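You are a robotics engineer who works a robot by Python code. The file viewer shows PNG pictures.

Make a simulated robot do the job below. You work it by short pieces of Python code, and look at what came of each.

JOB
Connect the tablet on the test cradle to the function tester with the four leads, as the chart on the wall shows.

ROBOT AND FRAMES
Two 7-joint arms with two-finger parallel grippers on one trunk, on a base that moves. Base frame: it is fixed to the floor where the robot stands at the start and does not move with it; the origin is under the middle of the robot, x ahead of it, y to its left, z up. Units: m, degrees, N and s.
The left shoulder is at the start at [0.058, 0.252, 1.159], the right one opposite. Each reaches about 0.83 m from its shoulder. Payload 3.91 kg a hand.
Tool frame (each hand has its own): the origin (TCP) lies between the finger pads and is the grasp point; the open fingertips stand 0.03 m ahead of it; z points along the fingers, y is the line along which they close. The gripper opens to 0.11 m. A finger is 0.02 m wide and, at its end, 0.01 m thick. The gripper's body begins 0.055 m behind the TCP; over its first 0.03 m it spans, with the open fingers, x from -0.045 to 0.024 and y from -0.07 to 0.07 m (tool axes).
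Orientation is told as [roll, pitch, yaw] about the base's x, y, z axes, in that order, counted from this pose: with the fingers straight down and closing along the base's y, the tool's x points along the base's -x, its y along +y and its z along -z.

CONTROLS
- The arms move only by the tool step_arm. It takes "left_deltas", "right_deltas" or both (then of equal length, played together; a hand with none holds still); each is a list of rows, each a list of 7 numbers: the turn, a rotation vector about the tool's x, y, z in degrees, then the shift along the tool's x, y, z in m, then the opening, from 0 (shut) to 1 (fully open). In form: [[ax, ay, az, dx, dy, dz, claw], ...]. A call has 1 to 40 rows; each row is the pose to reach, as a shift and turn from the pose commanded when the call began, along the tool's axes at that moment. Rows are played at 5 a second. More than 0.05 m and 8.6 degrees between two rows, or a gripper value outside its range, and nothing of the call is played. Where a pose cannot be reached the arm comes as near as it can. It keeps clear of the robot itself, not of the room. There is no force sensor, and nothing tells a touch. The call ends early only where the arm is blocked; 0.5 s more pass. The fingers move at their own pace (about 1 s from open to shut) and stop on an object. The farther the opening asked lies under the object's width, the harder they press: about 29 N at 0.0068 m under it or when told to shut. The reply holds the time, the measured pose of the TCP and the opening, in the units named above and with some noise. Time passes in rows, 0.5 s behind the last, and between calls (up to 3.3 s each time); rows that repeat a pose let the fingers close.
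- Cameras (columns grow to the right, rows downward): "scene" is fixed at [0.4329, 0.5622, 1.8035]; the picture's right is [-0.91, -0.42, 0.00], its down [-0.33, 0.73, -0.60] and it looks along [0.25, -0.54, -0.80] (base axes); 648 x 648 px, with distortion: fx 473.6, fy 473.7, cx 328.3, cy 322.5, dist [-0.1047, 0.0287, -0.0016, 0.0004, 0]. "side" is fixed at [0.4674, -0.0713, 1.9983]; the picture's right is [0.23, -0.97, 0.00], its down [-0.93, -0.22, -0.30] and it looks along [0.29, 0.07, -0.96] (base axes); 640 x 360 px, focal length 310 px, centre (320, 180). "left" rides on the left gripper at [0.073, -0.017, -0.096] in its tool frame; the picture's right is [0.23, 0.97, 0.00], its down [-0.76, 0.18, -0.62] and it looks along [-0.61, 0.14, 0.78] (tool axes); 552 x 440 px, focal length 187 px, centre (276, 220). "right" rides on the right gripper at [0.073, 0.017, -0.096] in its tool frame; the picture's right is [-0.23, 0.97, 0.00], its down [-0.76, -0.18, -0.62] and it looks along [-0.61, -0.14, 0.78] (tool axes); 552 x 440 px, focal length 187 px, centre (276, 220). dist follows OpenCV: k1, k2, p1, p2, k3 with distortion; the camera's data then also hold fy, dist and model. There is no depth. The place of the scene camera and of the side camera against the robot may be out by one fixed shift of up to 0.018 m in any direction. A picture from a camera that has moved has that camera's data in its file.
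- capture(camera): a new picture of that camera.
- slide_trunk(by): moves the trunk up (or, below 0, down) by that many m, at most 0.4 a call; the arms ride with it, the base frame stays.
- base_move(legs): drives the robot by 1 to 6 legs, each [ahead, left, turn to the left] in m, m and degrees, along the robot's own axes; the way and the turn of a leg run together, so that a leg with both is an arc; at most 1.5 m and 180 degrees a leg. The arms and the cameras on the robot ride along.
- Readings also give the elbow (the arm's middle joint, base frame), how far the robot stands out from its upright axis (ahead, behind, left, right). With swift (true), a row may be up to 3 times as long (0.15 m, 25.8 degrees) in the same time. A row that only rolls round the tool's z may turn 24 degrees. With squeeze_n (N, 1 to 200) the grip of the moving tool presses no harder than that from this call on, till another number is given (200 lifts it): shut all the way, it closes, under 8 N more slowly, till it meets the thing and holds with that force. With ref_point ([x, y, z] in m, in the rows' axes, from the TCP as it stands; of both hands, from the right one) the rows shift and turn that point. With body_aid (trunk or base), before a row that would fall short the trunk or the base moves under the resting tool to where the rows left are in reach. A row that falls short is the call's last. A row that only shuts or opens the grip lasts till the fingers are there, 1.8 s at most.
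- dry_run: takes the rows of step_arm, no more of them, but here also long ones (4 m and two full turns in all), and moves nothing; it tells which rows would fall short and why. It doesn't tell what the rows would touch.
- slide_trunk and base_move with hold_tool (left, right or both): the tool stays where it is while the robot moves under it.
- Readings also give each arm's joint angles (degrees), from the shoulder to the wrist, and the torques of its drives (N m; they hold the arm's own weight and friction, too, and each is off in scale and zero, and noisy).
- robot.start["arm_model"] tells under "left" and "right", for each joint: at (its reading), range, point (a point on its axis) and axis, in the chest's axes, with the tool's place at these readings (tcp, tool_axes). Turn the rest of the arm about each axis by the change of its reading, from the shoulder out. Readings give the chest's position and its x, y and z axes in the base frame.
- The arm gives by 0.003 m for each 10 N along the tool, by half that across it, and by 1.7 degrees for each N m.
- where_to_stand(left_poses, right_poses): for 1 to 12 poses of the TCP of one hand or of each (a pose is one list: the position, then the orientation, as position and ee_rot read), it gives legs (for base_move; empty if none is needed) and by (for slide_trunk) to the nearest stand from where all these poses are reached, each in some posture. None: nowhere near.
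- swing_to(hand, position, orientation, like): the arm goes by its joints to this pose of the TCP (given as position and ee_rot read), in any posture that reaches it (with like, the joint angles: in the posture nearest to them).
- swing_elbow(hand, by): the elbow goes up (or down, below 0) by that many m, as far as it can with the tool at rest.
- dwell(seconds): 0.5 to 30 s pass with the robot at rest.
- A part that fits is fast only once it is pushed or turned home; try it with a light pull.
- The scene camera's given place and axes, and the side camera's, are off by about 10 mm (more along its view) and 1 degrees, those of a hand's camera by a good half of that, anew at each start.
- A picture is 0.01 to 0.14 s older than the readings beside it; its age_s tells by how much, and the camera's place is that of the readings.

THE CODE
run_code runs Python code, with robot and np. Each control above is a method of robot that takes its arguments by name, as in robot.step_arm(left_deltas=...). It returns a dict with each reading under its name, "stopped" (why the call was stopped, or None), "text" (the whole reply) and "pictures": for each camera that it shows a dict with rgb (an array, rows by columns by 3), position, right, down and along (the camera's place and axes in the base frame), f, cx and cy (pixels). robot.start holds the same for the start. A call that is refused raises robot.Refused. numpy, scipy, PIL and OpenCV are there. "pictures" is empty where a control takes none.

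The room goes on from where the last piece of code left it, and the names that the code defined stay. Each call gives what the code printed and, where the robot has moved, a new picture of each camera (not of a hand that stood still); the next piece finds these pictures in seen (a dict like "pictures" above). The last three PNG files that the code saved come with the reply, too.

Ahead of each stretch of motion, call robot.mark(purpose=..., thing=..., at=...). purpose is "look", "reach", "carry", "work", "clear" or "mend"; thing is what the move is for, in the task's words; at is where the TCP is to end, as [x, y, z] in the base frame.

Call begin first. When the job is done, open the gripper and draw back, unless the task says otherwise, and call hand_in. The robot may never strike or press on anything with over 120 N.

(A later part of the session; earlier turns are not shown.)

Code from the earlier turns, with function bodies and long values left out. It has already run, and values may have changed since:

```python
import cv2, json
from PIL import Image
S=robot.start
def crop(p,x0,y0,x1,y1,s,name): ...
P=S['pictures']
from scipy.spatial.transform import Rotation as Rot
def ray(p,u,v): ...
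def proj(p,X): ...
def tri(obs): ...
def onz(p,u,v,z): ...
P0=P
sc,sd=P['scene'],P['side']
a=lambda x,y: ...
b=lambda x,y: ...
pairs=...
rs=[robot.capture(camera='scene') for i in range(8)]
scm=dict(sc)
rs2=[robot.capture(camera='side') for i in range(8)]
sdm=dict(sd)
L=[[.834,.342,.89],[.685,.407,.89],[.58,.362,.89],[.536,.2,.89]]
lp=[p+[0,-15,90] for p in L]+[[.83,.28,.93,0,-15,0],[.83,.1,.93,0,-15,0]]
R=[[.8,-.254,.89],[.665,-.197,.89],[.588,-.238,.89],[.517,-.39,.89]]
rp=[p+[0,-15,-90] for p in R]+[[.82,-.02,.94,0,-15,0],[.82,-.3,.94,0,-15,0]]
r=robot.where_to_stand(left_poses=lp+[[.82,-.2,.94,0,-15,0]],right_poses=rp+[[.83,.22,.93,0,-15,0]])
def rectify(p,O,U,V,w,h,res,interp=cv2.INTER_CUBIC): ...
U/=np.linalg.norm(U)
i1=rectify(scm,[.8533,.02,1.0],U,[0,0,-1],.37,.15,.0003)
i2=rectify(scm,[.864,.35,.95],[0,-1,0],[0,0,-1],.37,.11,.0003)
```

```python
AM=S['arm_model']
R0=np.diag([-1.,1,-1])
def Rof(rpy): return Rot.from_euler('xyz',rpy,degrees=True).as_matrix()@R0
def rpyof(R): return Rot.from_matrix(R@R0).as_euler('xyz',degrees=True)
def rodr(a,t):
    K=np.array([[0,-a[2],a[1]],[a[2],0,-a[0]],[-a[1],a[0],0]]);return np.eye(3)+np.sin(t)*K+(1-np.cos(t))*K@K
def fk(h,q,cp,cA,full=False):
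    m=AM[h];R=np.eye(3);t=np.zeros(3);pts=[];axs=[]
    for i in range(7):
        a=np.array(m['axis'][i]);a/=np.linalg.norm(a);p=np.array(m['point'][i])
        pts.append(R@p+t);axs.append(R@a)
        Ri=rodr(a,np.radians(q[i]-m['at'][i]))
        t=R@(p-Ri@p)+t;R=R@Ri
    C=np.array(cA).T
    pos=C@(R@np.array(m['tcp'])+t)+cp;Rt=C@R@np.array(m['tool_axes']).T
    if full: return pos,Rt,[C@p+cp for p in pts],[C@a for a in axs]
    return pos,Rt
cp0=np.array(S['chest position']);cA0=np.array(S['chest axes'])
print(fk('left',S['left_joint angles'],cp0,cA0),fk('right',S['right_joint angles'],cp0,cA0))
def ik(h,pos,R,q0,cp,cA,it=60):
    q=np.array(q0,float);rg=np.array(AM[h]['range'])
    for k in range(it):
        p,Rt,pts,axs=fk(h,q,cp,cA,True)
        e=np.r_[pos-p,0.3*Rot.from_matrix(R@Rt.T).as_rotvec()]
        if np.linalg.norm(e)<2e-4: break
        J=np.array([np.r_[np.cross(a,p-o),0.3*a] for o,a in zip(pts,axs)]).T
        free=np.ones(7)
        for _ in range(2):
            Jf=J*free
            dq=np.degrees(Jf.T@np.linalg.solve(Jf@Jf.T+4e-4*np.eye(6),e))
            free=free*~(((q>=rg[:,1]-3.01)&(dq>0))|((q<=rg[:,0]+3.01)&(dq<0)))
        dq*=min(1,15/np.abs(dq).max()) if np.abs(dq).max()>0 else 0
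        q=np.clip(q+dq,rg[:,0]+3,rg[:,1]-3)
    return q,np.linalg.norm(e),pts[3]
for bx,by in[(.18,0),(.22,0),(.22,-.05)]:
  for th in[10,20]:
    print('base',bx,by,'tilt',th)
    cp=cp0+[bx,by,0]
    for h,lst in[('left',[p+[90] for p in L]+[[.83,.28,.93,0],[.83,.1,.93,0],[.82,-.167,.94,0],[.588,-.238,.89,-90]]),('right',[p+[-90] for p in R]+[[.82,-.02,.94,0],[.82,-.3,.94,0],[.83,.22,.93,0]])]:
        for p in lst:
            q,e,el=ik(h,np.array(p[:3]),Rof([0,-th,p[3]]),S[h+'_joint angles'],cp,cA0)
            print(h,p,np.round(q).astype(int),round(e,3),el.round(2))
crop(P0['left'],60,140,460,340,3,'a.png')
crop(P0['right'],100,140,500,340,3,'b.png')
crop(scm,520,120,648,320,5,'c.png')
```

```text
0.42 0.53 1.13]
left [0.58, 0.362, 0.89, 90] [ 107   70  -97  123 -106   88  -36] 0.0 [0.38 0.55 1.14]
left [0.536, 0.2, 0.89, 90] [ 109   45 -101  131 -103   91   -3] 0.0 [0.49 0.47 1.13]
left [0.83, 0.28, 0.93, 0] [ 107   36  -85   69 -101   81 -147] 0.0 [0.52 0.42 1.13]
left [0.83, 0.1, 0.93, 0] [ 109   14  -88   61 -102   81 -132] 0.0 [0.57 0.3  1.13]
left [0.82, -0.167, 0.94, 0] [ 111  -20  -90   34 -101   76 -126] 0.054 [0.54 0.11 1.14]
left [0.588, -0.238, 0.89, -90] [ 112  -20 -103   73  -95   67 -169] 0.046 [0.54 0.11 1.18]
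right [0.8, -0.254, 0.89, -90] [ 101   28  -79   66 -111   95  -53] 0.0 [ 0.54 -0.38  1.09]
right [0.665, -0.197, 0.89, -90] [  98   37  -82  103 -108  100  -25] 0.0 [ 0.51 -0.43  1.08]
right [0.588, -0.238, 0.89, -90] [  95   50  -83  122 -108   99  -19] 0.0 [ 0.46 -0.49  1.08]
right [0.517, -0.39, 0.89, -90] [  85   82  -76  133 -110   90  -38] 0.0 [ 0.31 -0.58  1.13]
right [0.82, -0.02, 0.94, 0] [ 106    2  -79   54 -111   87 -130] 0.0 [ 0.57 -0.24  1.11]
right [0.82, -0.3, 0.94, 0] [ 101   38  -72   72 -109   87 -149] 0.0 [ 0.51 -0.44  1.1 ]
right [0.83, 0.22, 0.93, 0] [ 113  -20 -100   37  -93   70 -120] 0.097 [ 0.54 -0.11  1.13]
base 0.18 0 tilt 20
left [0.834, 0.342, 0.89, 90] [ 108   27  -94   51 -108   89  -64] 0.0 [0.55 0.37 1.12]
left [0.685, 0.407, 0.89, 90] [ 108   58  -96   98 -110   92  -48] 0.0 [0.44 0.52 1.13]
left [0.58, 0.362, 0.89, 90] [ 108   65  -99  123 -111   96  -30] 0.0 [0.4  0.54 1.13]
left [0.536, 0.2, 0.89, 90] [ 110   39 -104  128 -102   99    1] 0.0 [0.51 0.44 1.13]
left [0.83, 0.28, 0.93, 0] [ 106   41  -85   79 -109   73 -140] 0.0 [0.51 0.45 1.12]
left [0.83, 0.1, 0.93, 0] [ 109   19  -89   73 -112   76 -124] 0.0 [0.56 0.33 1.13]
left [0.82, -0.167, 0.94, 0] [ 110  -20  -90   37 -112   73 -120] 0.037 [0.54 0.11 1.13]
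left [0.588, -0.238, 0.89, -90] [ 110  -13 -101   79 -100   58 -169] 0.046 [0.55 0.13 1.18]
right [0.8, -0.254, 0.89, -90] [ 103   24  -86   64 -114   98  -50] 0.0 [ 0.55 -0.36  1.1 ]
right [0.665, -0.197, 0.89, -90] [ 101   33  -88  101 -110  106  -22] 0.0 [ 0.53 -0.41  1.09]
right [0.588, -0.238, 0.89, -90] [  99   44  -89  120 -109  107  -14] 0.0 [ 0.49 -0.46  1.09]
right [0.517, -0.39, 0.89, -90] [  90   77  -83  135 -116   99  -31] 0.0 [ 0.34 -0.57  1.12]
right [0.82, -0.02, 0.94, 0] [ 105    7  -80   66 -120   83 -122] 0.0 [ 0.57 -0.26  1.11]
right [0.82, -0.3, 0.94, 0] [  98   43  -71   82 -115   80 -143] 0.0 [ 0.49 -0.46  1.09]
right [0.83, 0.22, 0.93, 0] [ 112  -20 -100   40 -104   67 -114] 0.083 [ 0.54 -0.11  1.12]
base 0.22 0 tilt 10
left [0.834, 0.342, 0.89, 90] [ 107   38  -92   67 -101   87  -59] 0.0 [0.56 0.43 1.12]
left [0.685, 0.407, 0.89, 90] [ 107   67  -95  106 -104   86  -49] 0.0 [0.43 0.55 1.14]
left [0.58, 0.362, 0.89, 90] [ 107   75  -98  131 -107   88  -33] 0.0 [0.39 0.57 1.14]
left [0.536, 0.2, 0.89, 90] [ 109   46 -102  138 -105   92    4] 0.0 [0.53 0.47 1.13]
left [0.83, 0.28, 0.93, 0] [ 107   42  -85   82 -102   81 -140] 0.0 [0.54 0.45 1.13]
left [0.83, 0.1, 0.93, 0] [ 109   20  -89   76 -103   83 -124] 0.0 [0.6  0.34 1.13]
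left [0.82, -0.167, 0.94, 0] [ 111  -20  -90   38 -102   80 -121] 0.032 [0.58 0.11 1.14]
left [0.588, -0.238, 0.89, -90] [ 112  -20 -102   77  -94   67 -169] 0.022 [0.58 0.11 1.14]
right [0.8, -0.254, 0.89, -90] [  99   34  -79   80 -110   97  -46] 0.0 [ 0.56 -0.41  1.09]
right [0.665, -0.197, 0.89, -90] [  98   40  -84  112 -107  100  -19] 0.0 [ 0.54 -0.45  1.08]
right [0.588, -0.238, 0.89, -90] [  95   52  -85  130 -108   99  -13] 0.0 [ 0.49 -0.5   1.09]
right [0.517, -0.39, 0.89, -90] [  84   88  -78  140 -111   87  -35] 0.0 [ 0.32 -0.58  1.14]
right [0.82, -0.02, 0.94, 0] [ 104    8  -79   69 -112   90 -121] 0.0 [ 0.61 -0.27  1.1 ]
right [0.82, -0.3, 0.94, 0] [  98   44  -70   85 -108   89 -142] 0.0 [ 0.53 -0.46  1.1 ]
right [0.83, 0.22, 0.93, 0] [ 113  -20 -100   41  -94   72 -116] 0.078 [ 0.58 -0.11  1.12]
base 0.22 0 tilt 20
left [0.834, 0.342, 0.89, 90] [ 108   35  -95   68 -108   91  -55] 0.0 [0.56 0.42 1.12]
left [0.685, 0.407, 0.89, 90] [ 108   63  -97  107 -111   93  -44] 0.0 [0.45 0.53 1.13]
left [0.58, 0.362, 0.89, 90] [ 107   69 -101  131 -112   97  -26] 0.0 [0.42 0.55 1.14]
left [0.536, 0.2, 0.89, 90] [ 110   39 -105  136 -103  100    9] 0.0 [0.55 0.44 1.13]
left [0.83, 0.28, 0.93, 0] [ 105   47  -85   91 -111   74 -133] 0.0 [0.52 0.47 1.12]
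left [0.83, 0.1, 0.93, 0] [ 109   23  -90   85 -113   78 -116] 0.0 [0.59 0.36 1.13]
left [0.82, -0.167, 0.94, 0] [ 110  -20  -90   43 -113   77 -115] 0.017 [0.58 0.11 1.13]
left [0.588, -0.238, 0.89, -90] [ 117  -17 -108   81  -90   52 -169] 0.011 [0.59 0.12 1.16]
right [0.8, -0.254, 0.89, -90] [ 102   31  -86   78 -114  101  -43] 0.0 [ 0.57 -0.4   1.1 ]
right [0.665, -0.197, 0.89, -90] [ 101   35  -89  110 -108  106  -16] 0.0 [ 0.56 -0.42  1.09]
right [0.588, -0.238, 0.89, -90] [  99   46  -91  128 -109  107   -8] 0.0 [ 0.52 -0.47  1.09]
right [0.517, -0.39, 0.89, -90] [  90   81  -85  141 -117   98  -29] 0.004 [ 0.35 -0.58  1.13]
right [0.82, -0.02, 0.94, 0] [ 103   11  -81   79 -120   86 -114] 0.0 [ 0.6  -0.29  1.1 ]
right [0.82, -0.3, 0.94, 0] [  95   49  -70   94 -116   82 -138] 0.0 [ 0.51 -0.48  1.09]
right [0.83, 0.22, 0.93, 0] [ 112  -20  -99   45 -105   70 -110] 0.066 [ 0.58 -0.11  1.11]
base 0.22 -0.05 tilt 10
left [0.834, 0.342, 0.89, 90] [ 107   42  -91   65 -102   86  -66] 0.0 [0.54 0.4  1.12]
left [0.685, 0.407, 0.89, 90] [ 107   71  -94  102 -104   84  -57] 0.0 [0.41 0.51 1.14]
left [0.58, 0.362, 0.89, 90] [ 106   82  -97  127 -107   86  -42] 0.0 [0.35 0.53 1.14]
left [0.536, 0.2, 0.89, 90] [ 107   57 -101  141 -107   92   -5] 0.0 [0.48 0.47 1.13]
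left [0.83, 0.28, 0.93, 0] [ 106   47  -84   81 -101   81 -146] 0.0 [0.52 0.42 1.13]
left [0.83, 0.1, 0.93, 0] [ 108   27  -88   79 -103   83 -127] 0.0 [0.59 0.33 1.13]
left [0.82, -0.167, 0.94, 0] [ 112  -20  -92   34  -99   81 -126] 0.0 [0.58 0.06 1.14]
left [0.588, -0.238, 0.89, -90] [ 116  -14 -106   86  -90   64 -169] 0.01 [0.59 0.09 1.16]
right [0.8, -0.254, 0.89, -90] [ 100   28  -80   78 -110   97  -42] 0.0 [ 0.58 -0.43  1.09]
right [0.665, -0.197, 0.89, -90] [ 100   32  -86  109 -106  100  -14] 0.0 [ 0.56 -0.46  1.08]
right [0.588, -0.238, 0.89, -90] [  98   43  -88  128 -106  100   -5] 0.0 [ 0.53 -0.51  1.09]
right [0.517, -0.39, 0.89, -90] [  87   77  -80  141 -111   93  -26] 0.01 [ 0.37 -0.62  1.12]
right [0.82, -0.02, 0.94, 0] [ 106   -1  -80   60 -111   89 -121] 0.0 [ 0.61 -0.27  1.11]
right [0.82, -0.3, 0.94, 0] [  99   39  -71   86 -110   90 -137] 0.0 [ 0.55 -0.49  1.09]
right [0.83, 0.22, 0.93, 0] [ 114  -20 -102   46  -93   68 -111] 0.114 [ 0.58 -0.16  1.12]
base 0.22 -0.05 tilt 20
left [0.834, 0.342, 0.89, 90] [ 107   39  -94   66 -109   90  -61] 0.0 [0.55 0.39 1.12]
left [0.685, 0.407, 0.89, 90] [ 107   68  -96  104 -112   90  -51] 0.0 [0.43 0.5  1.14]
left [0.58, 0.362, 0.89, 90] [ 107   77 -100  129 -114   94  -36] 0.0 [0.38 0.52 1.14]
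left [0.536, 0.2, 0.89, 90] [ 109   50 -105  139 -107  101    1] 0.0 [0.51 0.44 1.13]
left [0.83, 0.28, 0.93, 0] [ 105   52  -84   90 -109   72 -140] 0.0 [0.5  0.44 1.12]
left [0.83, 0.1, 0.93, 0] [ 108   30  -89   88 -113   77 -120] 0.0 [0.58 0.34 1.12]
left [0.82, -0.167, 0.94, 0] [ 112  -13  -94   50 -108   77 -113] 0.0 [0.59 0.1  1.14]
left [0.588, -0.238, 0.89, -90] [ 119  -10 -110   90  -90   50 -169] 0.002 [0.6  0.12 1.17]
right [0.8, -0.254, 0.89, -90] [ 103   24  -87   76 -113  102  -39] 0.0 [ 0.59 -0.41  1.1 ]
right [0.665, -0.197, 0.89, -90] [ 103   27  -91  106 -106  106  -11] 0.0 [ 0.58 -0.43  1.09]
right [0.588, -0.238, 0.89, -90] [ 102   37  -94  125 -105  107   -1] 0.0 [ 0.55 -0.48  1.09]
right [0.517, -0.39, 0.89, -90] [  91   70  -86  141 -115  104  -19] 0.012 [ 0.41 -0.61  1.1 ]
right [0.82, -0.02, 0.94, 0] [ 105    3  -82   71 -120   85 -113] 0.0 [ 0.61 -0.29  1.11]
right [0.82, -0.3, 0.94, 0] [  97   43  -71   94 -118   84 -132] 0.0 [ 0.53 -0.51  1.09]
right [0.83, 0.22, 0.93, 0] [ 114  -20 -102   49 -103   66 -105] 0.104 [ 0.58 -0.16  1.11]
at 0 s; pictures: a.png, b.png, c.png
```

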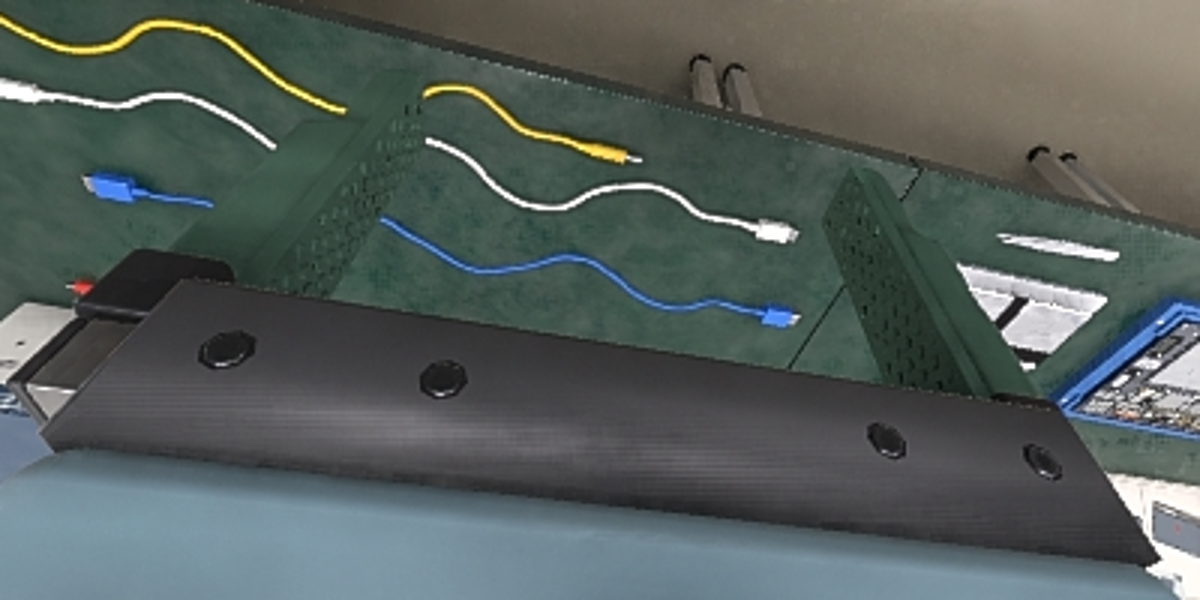

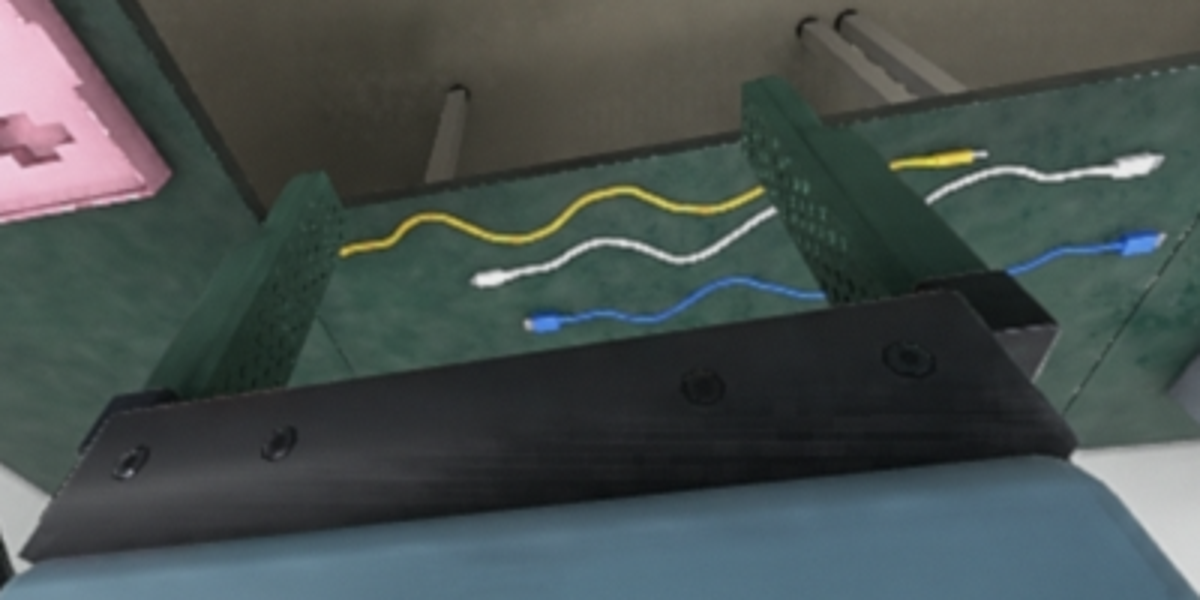

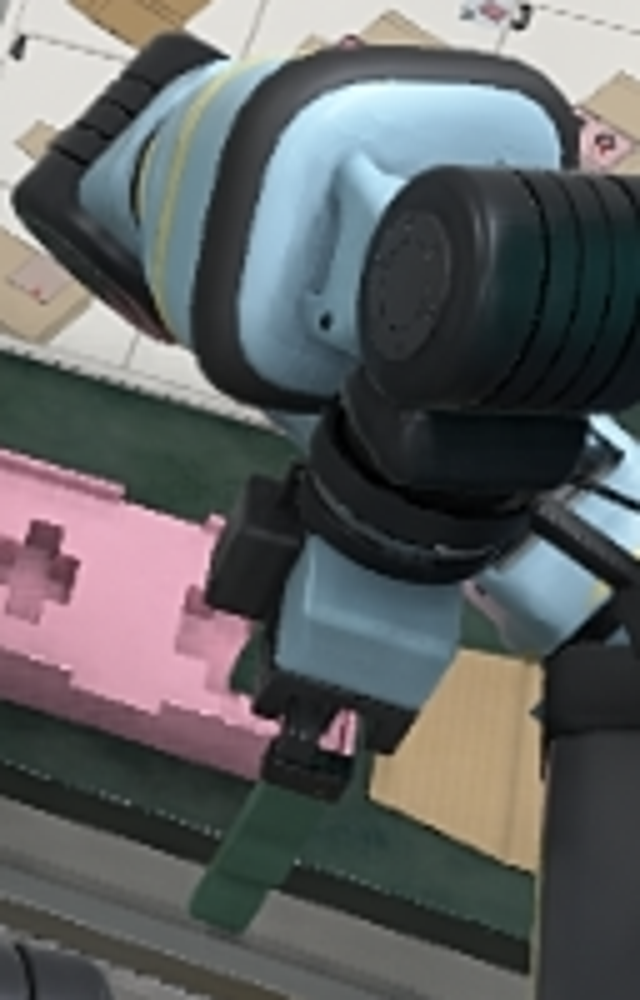

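```python
for z in[0.05,0.2,0.3]:
    print(z,'wheels',onz(sd,270,335,z),onz(sd,313,343,z), 'L',onz(P0['left'],272,6,z),'R',onz(P0['right'],268,42,z),onz(P0['right'],316,30,z))
print('legs',onz(P0['left'],298,160,0),onz(P0['right'],252,170,0),onz(P0['right'],372,147,0),onz(P0['left'],165,128,0))
print('edge',onz(sc,463,255,.865),onz(sc,620,300,.865),onz(sc,322,582,.865),onz(P0['right'],187,212,.865),onz(P0['right'],122,103,.865))
print(tri([(P0['left'],(272,6)),(P0['right'],(316,29))]))
crop(scm,420,240,648,648,2.5,'a.png')
crop(sdm,200,280,520,360,4,'b.png')
crop(P0['right'],0,0,400,220,3,'c.png')
```

```text
0.05 wheels [0.0909 0.131  0.05  ] [ 0.1082 -0.1168  0.05  ] L [0.0988 0.1165 0.05  ] R [ 0.0859 -0.1139  0.05  ] [0.0972 0.1168 0.05  ]
0.2 wheels [0.1199 0.1154 0.2   ] [ 0.1358 -0.1133  0.2   ] L [0.125  0.1251 0.2   ] R [ 0.0998 -0.1123  0.2   ] [0.1098 0.0907 0.2   ]
0.3 wheels [0.1392 0.105  0.3   ] [ 0.1543 -0.1109  0.3   ] L [0.1425 0.1308 0.3   ] R [ 0.1092 -0.1112  0.3   ] [0.1182 0.0732 0.3   ]
legs [0.7383 0.4375 0.    ] [ 0.7136 -0.3998  0.    ] [0.7401 0.4412 0.    ] [ 0.7324 -0.4231  0.    ]
edge [ 0.4778 -0.4419  0.865 ] [ 0.0468 -0.4617  0.865 ] [0.4917 0.4609 0.865 ] [ 0.4513 -0.4195  0.865 ] [ 0.1814 -0.4075  0.865 ]
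(array([0.0957, 0.117 , 0.0455]), [0.0024, 0.0024])
at 0 s; pictures: a.png, b.png, c.png
```

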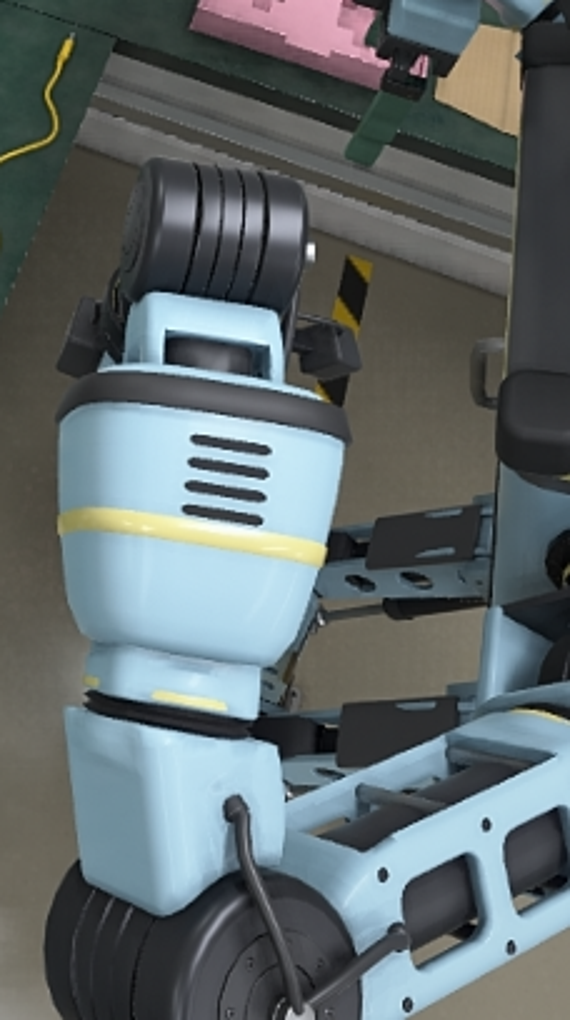

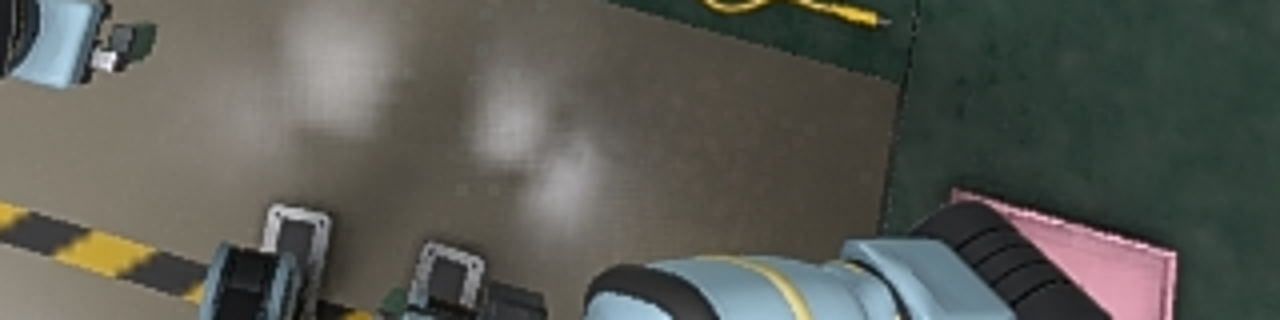

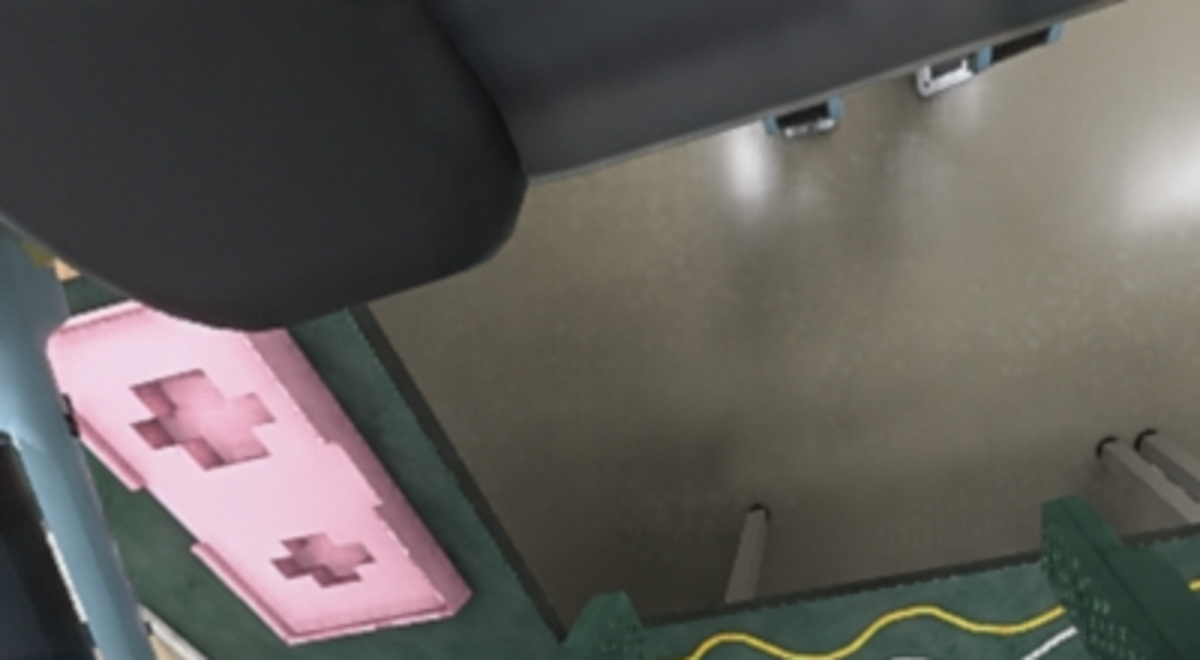

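```python
for h in['left','right']:
    rs=[robot.capture(camera=h) for i in range(10)]
    print(rs[0].keys(),rs[0]['text'])
    A=np.array([np.r_[r['pictures'][h]['position'],r['pictures'][h]['along'],r['pictures'][h]['right']] for r in rs]);print(A.mean(0),A.std(0));print(A[:4])
    I=np.array([r['pictures'][h]['rgb'] for r in rs]).astype(float);print('img noise',I.std(0).mean())
print([m for m in dir(robot) if not m.startswith('_')])
r=robot.dry_run(left_deltas=[[0,0,0,0,0,0.01,1]]);print(r)
```

```text
dict_keys(['stopped', 'text', 'taken', 'pictures']) taken
[ 0.3095  0.1858  1.2564  0.6068  0.1395 -0.7825 -0.2266  0.974  -0.0021] [0. 0. 0. 0. 0. 0. 0. 0. 0.]
[[ 0.3095  0.1858  1.2564  0.6068  0.1395 -0.7825 -0.2266  0.974  -0.0021]
 [ 0.3095  0.1858  1.2564  0.6068  0.1395 -0.7825 -0.2266  0.974  -0.0021]
 [ 0.3095  0.1858  1.2564  0.6068  0.1395 -0.7825 -0.2266  0.974  -0.0021]
 [ 0.3095  0.1858  1.2564  0.6068  0.1395 -0.7825 -0.2266  0.974  -0.0021]]
img noise 4.72324254590297
dict_keys(['stopped', 'text', 'taken', 'pictures']) taken
[ 0.202  -0.1006  1.2965  0.6073 -0.141  -0.7819  0.2259  0.9742 -0.0002] [0. 0. 0. 0. 0. 0. 0. 0. 0.]
[[ 0.202  -0.1006  1.2965  0.6073 -0.141  -0.7819  0.2259  0.9742 -0.0002]
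 [ 0.202  -0.1006  1.2965  0.6073 -0.141  -0.7819  0.2259  0.9742 -0.0002]
 [ 0.202  -0.1006  1.2965  0.6073 -0.141  -0.7819  0.2259  0.9742 -0.0002]
 [ 0.202  -0.1006  1.2965  0.6073 -0.141  -0.7819  0.2259  0.9742 -0.0002]]
img noise 3.8097300098198557
['Refused', 'start']
{'stopped': None, 'text': 'every row is in reach', 'every row is in reach': '', 'pictures': {}}
at 0 s; pictures: scene, side
```

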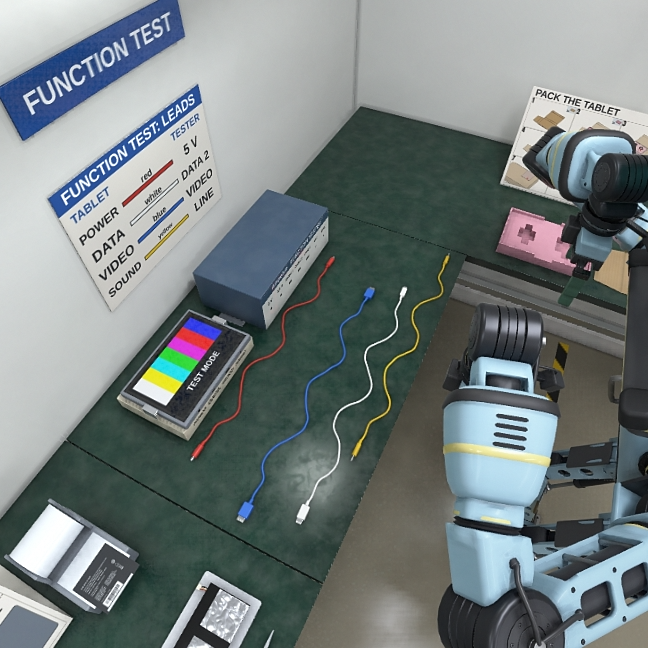

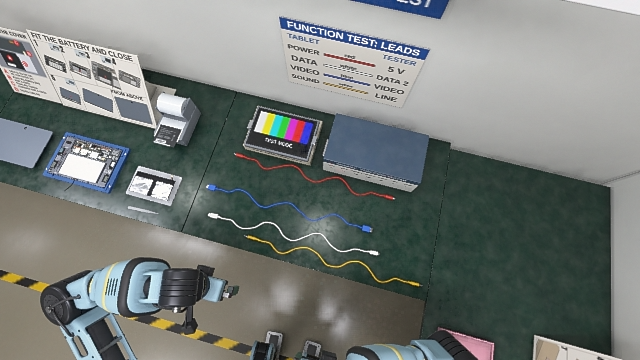

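```python
import pickle
LOG=[];PICS=[]
def rec(r,tag=''):
    LOG.append({k:v for k,v in r.items() if k!='pictures'}|{'tag':tag});global last;last=r
    return r
def snap(h,n=6,tag=''):
    ps=[robot.capture(camera=h)['pictures'][h] for i in range(n)]
    p=dict(ps[-1]);p['rgb']=np.mean([q['rgb'].astype(np.float32) for q in ps],0);p['h']=h;p['tag']=tag;p['log']=len(LOG)-1
    PICS.append(p);p['id']=len(PICS)-1
    return p
def show(r,keys=None):
    for k in keys or ['stopped','time','left_position','left_ee_rot','left_finger_gap','right_position','right_ee_rot','right_finger_gap']:
        print(k,r.get(k),end='; ')
    print()
rec(S,'start')
snap('left',tag='start');snap('right',tag='start')
robot.mark(purpose='reach',thing='red lead',at=[0.58,0.2,1.16])
r=rec(robot.base_move(legs=[[0.2,0,0]]),'step up')
print(r['text']);print(r['pictures'].keys())
pl=snap('left',tag='stand');pr=snap('right',tag='stand')
for p in(pl,pr):print(p['position'],p['along'],p['right'])
```

```text
time: 2.0
left_position: [0.5809, 0.2039, 1.1608]
left_ee_rot: [-0.1, -0.1, 0.0]
left_finger_gap: 0.1099
left_joint angles: [131.5, 47.4, -73.4, 118.7, -64.8, 108.9, -102.8]
left_joint torques: [19.27, -1.15, 8.44, -2.22, 0.18, -0.06, -0.13]
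left_elbow: [0.4902, 0.4777, 1.2375]
right_position: [0.4753, -0.1176, 1.2005]
right_ee_rot: [0.0, -0.1, 0.0]
right_finger_gap: 0.1099
right_joint angles: [127.0, 26.1, -52.6, 126.2, -52.6, 115.2, -67.4]
right_joint torques: [12.47, 0.68, 6.15, -3.64, 0.07, -0.02, 0.15]
right_elbow: [0.5565, -0.3788, 1.2439]
trunk travel left (down, up): [-0.421, 0.093]
robot x, y, heading: [0.2003, 0.0016, 0.0]
stands out: [0.433, 0.281, 0.549, 0.452]
chest position: [0.24, 0.0004, 1.1679]
chest axes: [[0.9093, 0.0, -0.4162], [0.0, 1.0, 0.0], [0.4162, 0.0, 0.9093]]
dict_keys([])
[0.5097 0.1876 1.2568] [ 0.6068  0.1389 -0.7826] [-0.2266  0.974  -0.0028]
[ 0.4026 -0.1013  1.2948] [ 0.6065 -0.1416 -0.7824] [0.2276 0.9738 0.0003]
at 2 s; pictures: scene, right, left, side
```

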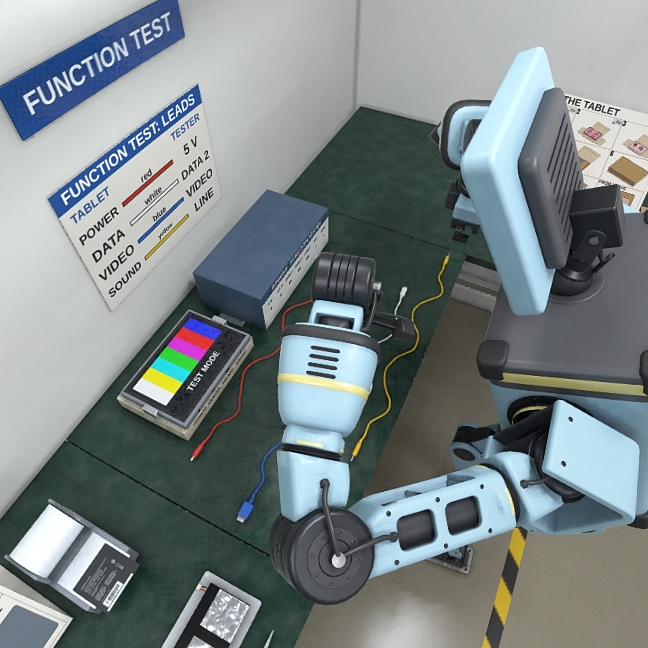

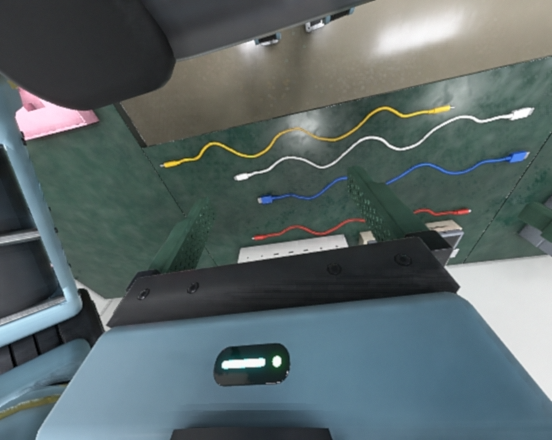

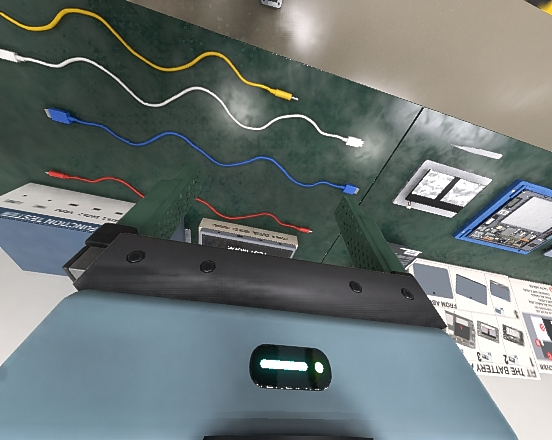

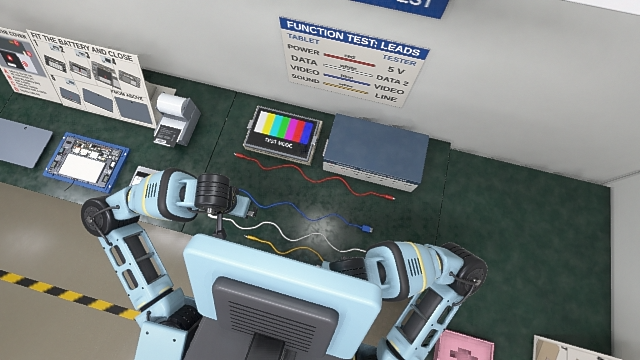

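```python
from scipy.interpolate import PchipInterpolator
CM={'left':dict(p=np.array([.5812,.2040,1.1612]),R=Rof([-.1,-.1,0]),c=1.0),'right':dict(p=np.array([.4747,-.1180,1.1998]),R=Rof([0,-.1,0]),c=1.0)}
GW=0.11
def W(p,rpy=None,gap=None): return (np.array(p,float),None if rpy is None else np.array(rpy,float),gap)
def plan(h,wps,v=0.035,w=7.0):
    c=CM[h];ps=[c['p']];es=[rpyof(c['R'])];cs=[c['c']]
    for p,e,g in wps:
        ps.append(p);es.append(es[-1] if e is None else e);cs.append(cs[-1] if g is None else g/GW)
    ps,es,cs=map(np.array,(ps,es,cs))
    cost=[max(np.linalg.norm(ps[i+1]-ps[i])/v,np.degrees(Rot.from_matrix(Rof(es[i+1])@Rof(es[i]).T).magnitude())/w,abs(cs[i+1]-cs[i])/0.2,1e-3) for i in range(len(ps)-1)]
    s=np.r_[0,np.cumsum(cost)]
    return PchipInterpolator(s/s[-1],np.c_[ps,es,cs]),s[-1]
def prof(n):
    v=np.array([min(1,(i+0.7)/2.2,(n-i-0.3)/2.6) for i in range(n)]);return np.cumsum(v)/v.sum()
def torows(h,T):
    c=CM[h];rows=[]
    for t in T:
        R=Rof(t[3:6]);rows.append(list(np.degrees(Rot.from_matrix(c['R'].T@R).as_rotvec()))+list(c['R'].T@(t[:3]-c['p']))+[float(np.clip(t[6],0,1))])
    return [[float(x) for x in r] for r in rows]
def okrows(rows):
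    a=np.vstack([np.zeros(7),rows]);d=np.linalg.norm(np.diff(a[:,3:6],axis=0),axis=1).max()
    r=Rot.from_rotvec(a[:,:3],degrees=True);return d<0.049 and np.degrees((r[:-1].inv()*r[1:]).magnitude()).max()<8.5
def go(left=None,right=None,v=0.035,w=7.0,hold=0,dry=False,tag='',n=None,**kw):
    pl={h:plan(h,x,v,w) for h,x in(('left',left),('right',right)) if x}
    n=n or int(np.ceil(max(c for f,c in pl.values())+1.2))
    while True:
        Ts={h:f(np.r_[prof(n),np.ones(hold)]) for h,(f,c) in pl.items()}
        rows={h+'_deltas':torows(h,T) for h,T in Ts.items()}
        if all(okrows(r) for r in rows.values()):break
        n+=1
    if dry:
        r=robot.dry_run(**rows);print('dry',n,r['text']);return r
    r=robot.step_arm(**rows,**kw)
    for h,T in Ts.items(): CM[h]=dict(p=T[-1,:3].copy(),R=Rof(T[-1,3:6]),c=float(T[-1,6]))
    rec(r,tag);LOG[-1]['cmd']={h:dict(c) for h,c in CM.items()}
    print('rows',n+hold,'stopped',r['stopped'],'t',r['time'])
    extra=[l for l in r['text'].split('\n') if l.split(':')[0] not in S]
    if extra:print(extra)
    for h in Ts: print(h,'cmd',CM[h]['p'],rpyof(CM[h]['R']).round(1),'err mm',((np.array(r[h+'_position'])-CM[h]['p'])*1e3).round(1),'rot',r[h+'_ee_rot'],'gap',r[h+'_finger_gap'],'q',r[h+'_joint angles'])
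    return r
def up(p,name,s=2,box=None,flip=True):
    im=np.clip(p['rgb'],0,255).astype(np.uint8)
    if box: im=im[box[1]:box[3],box[0]:box[2]]
    im=cv2.resize(im,None,fx=s,fy=s,interpolation=cv2.INTER_CUBIC)
    if flip: im=im[::-1,::-1]
    Image.fromarray(im).save(name)
lw=[W([.77,.22,.95],[0,-20,8])];rw=[W([.74,-.17,.96],[0,-25,0])]
go(left=lw,right=rw,dry=True)
robot.mark(purpose='reach',thing='red lead',at=[.77,.22,.95])
r=go(left=lw,right=rw,tag='way in');print(r['pictures'].keys(),r['chest position'])
pl=snap('left',10,'in1');pr=snap('right',10,'in1')
up(pl,'a.png',3,(60,100,500,300));up(pr,'b.png',3,(40,100,520,300))
```

```text
dry 12 every row is in reach
rows 12 stopped None t 4.9
["left joints allow a turn about the tool's z of: [60.0, -310.0]", "right joints allow a turn about the tool's z of: [310.0, -70.0]"]
left cmd [0.77 0.22 0.95] [  0. -20.   8.] err mm [-0.5  1.5 -0.6] rot [0.2, -19.8, 7.8] gap 0.1099 q [110.9, 43.1, -90.6, 101.7, -111.6, 80.1, -111.5]
right cmd [ 0.74 -0.17  0.96] [  0. -25.   0.] err mm [-0.3  0.2  0.8] rot [-0.1, -25.0, 0.3] gap 0.1099 q [110.6, 41.4, -90.0, 111.6, -117.4, 80.6, -107.6]
dict_keys([]) [0.2392, 0.0005, 1.168]
at 5 s; pictures: scene, right, left, side, a.png, b.png
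```

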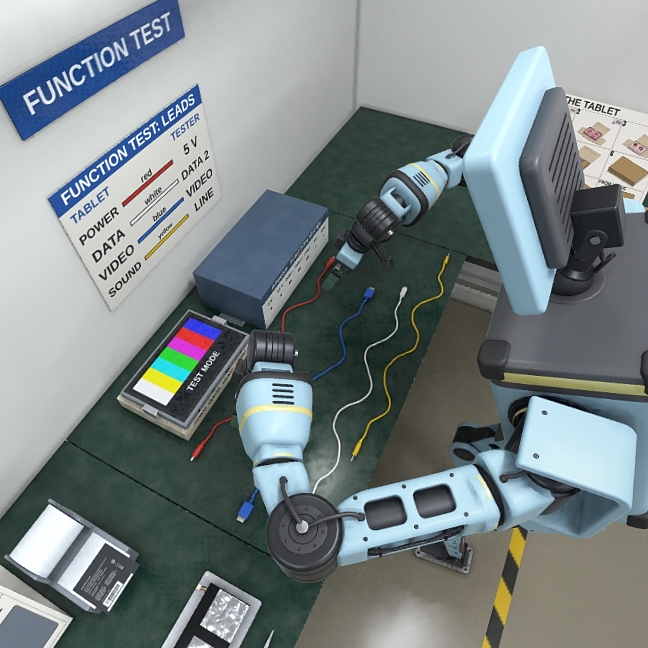

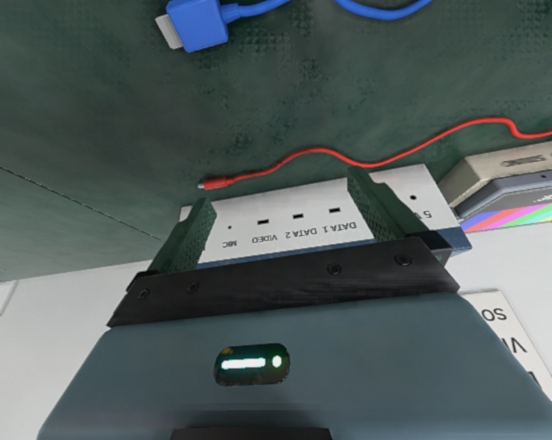

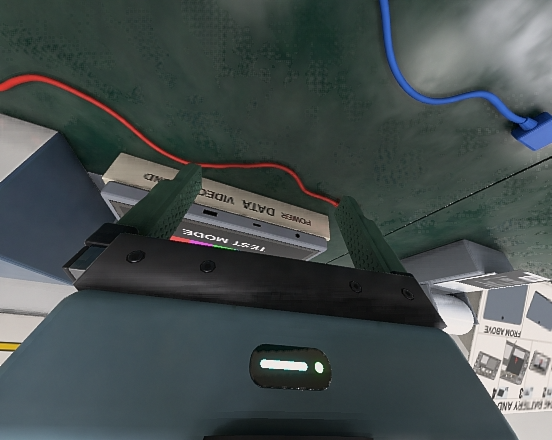

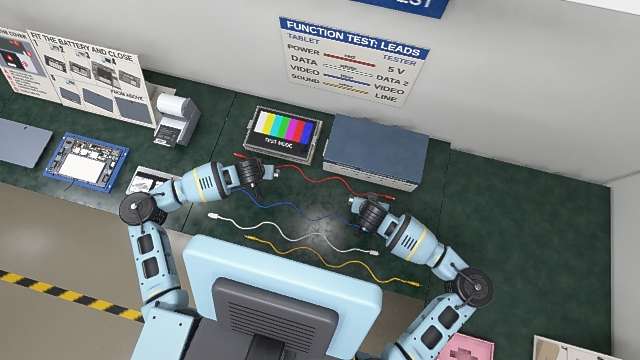

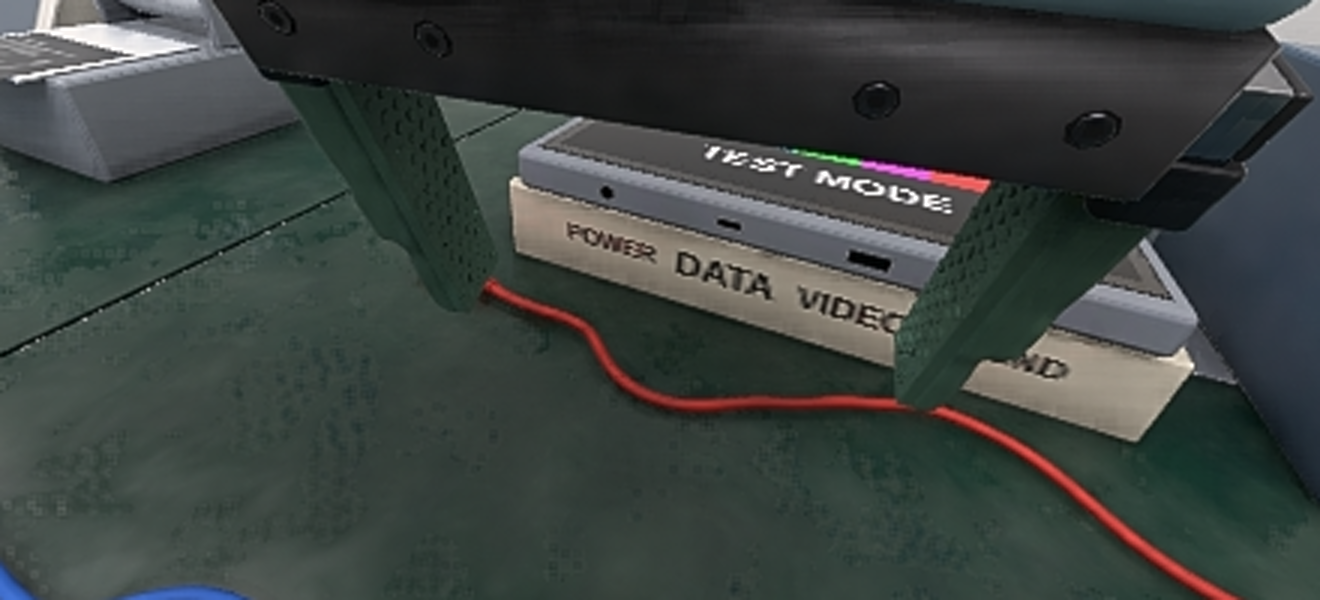

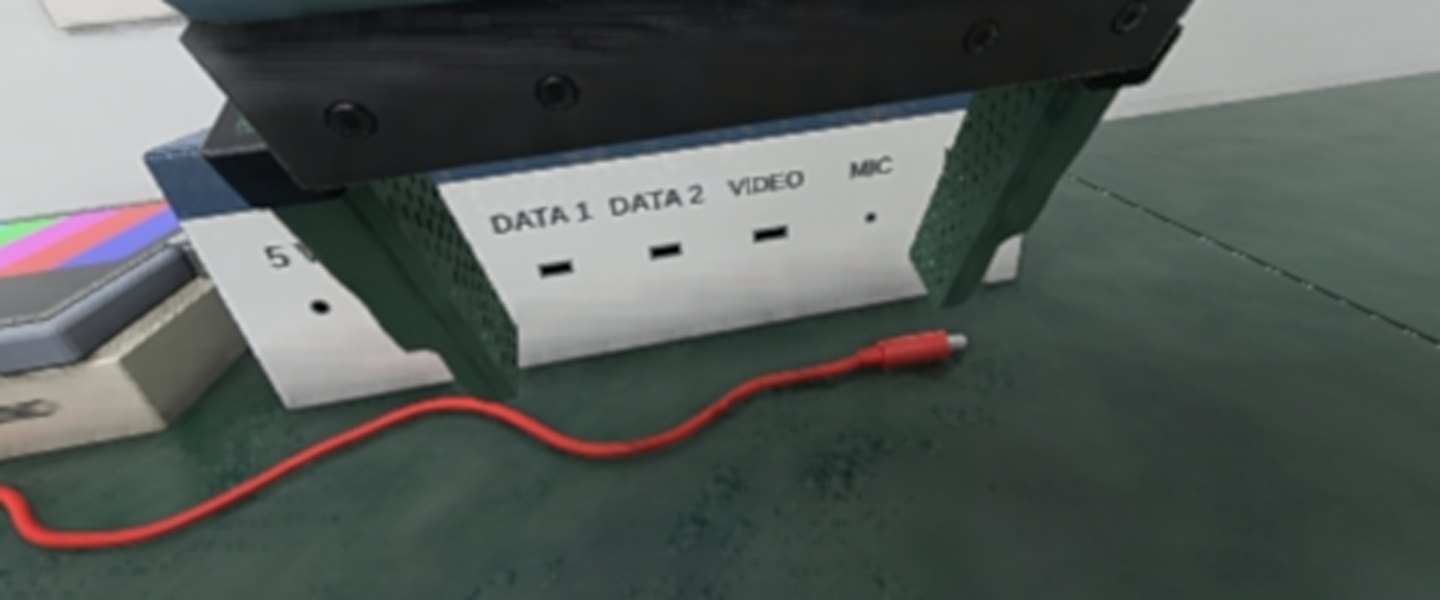

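```python
for p in PICS: print(p['id'],p['h'],p['tag'])
def grid(p,box,s,name=None,flip=False,step=10,marks=None,gain=1):
    im=np.clip(np.asarray(p['rgb'],float)*gain,0,255).astype(np.uint8)[box[1]:box[3],box[0]:box[2]]
    im=np.ascontiguousarray(cv2.resize(im,None,fx=s,fy=s,interpolation=cv2.INTER_CUBIC))
    f=lambda u,v:(int(round((u-box[0]+.5)*s-.5)),int(round((v-box[1]+.5)*s-.5)))
    for u in range(-(-box[0]//step)*step,box[2],step):
        x=f(u,0)[0];cv2.line(im,(x,0),(x,6),(255,255,0),1)
        if u%(2*step)==0 or s*step>45:cv2.putText(im,str(u),(x-12,18),0,.38,(255,255,0),1)
    for v in range(-(-box[1]//step)*step,box[3],step):
        y=f(0,v)[1];cv2.line(im,(0,y),(6,y),(255,255,0),1)
        if v%(2*step)==0 or s*step>45:cv2.putText(im,str(v),(8,y+4),0,.38,(255,255,0),1)
    for m in marks or []:
        q,col=m
        q=np.atleast_2d(q)
        if len(q)==1: cv2.drawMarker(im,f(*q[0]),col,cv2.MARKER_CROSS,9,1)
        else: cv2.polylines(im,[np.array([f(*x) for x in q],np.int32)],False,col,1,cv2.LINE_AA)
    if name: Image.fromarray(im).save(name)
    return im
grid(PICS[2],(0,40,440,260),3,'a.png');grid(PICS[3],(140,90,552,270),3,'b.png')
Image.fromarray(np.vstack([grid(PICS[4],(150,150,400,270),5,gain=1.5),grid(PICS[5],(160,150,410,270),5,gain=1.5)])).save('c.png')
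```

```text
0 left start
1 right start
2 left stand
3 right stand
4 left in1
5 right in1
at 5 s; pictures: a.png, b.png, c.png
```

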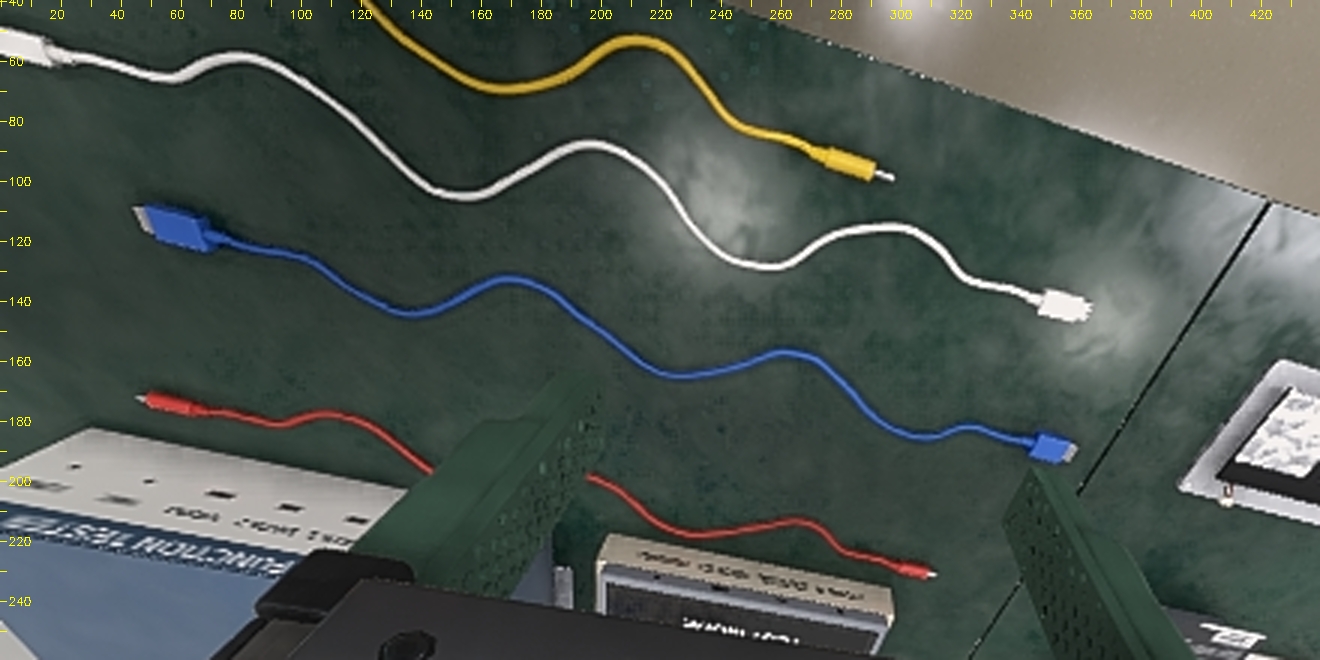

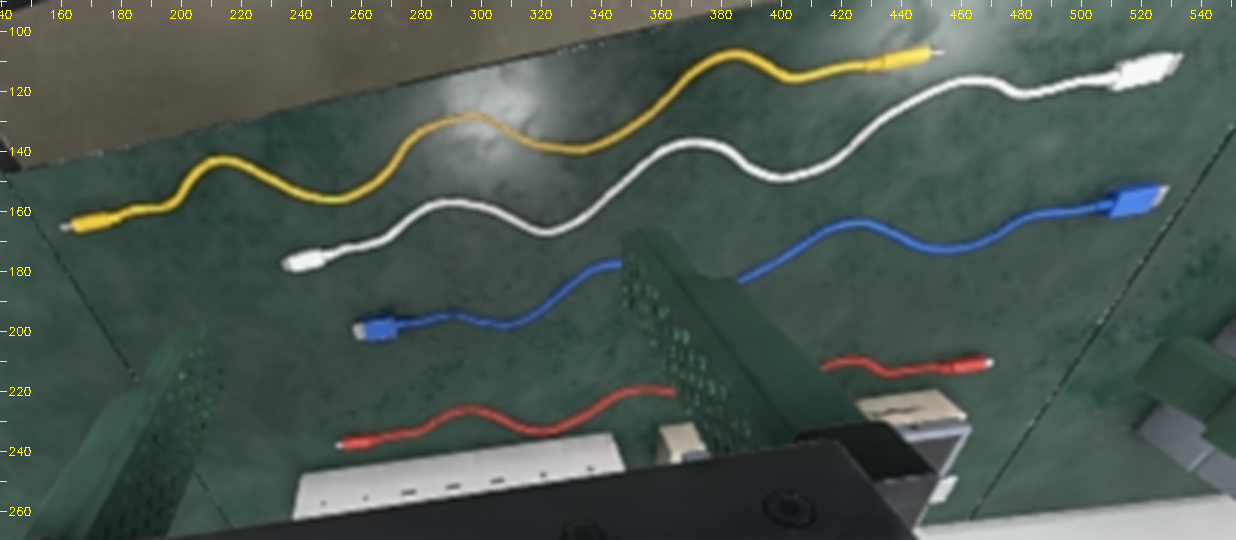

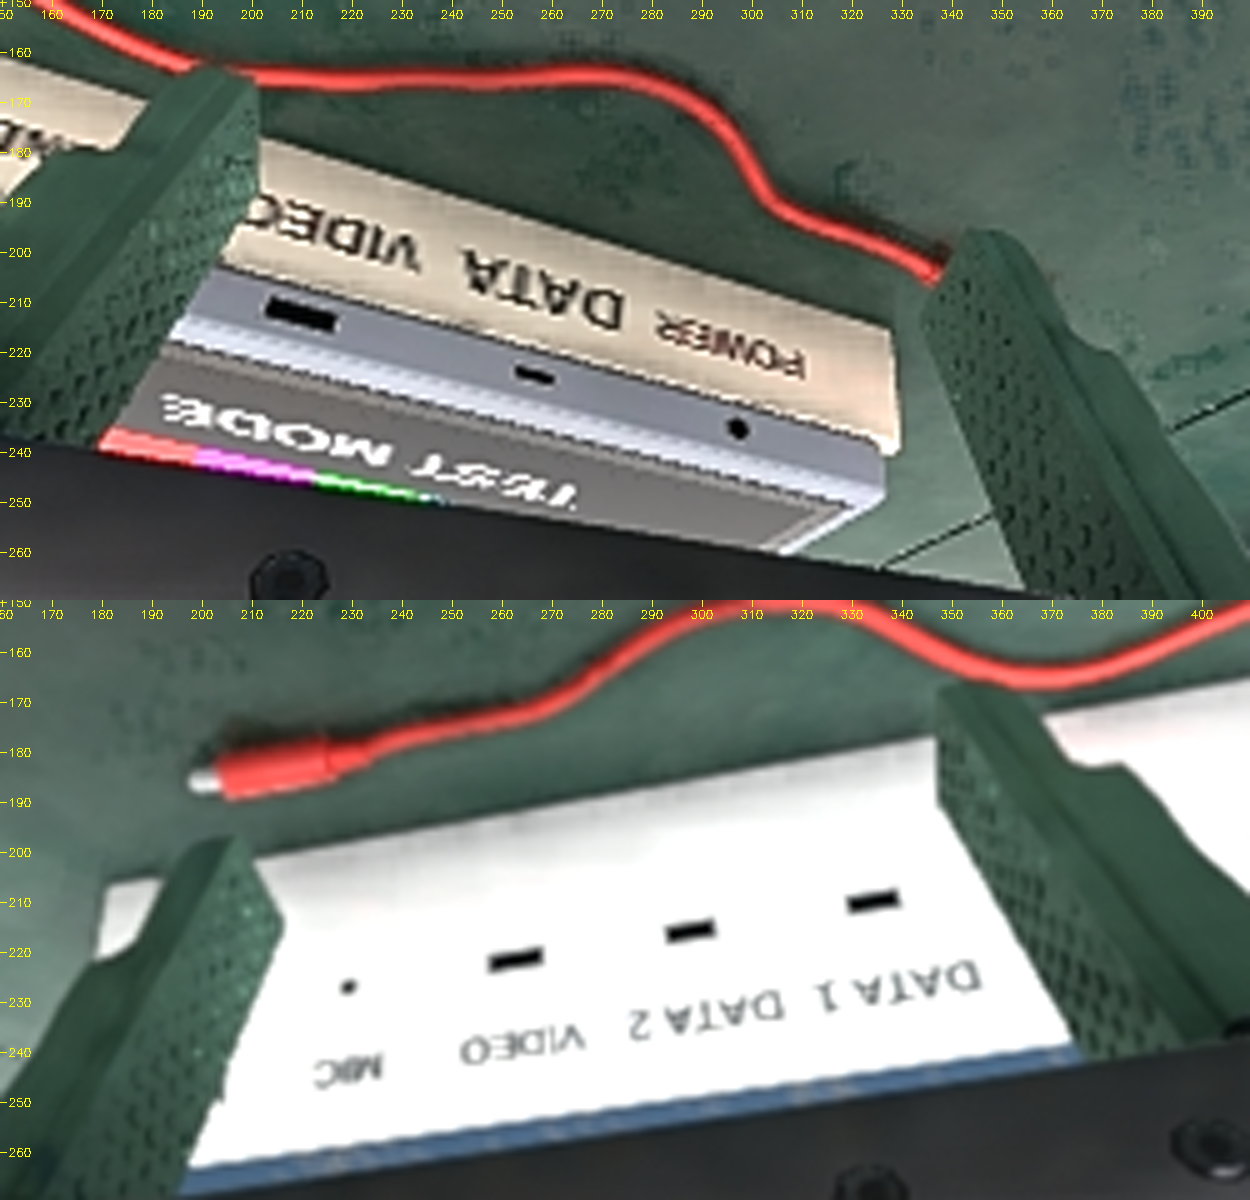

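```python
gl=dict(rgb=np.mean([PICS[i]['rgb'] for i in(0,2,4)],0));gr=dict(rgb=np.mean([PICS[i]['rgb'] for i in(1,3,5)],0))
def gam(p,g=0.6): return dict(p,rgb=255*(np.clip(p['rgb'],0,255)/255)**g)
Image.fromarray(np.vstack([grid(gam(gl),(60,210,260,300),6),grid(gam(gl),(260,250,460,340),6)])).save('a.png')
Image.fromarray(np.vstack([grid(gam(gr),(90,245,290,335),6),grid(gam(gr),(290,210,490,300),6)])).save('b.png')
```

```text
at 5 s; pictures: a.png, b.png
```

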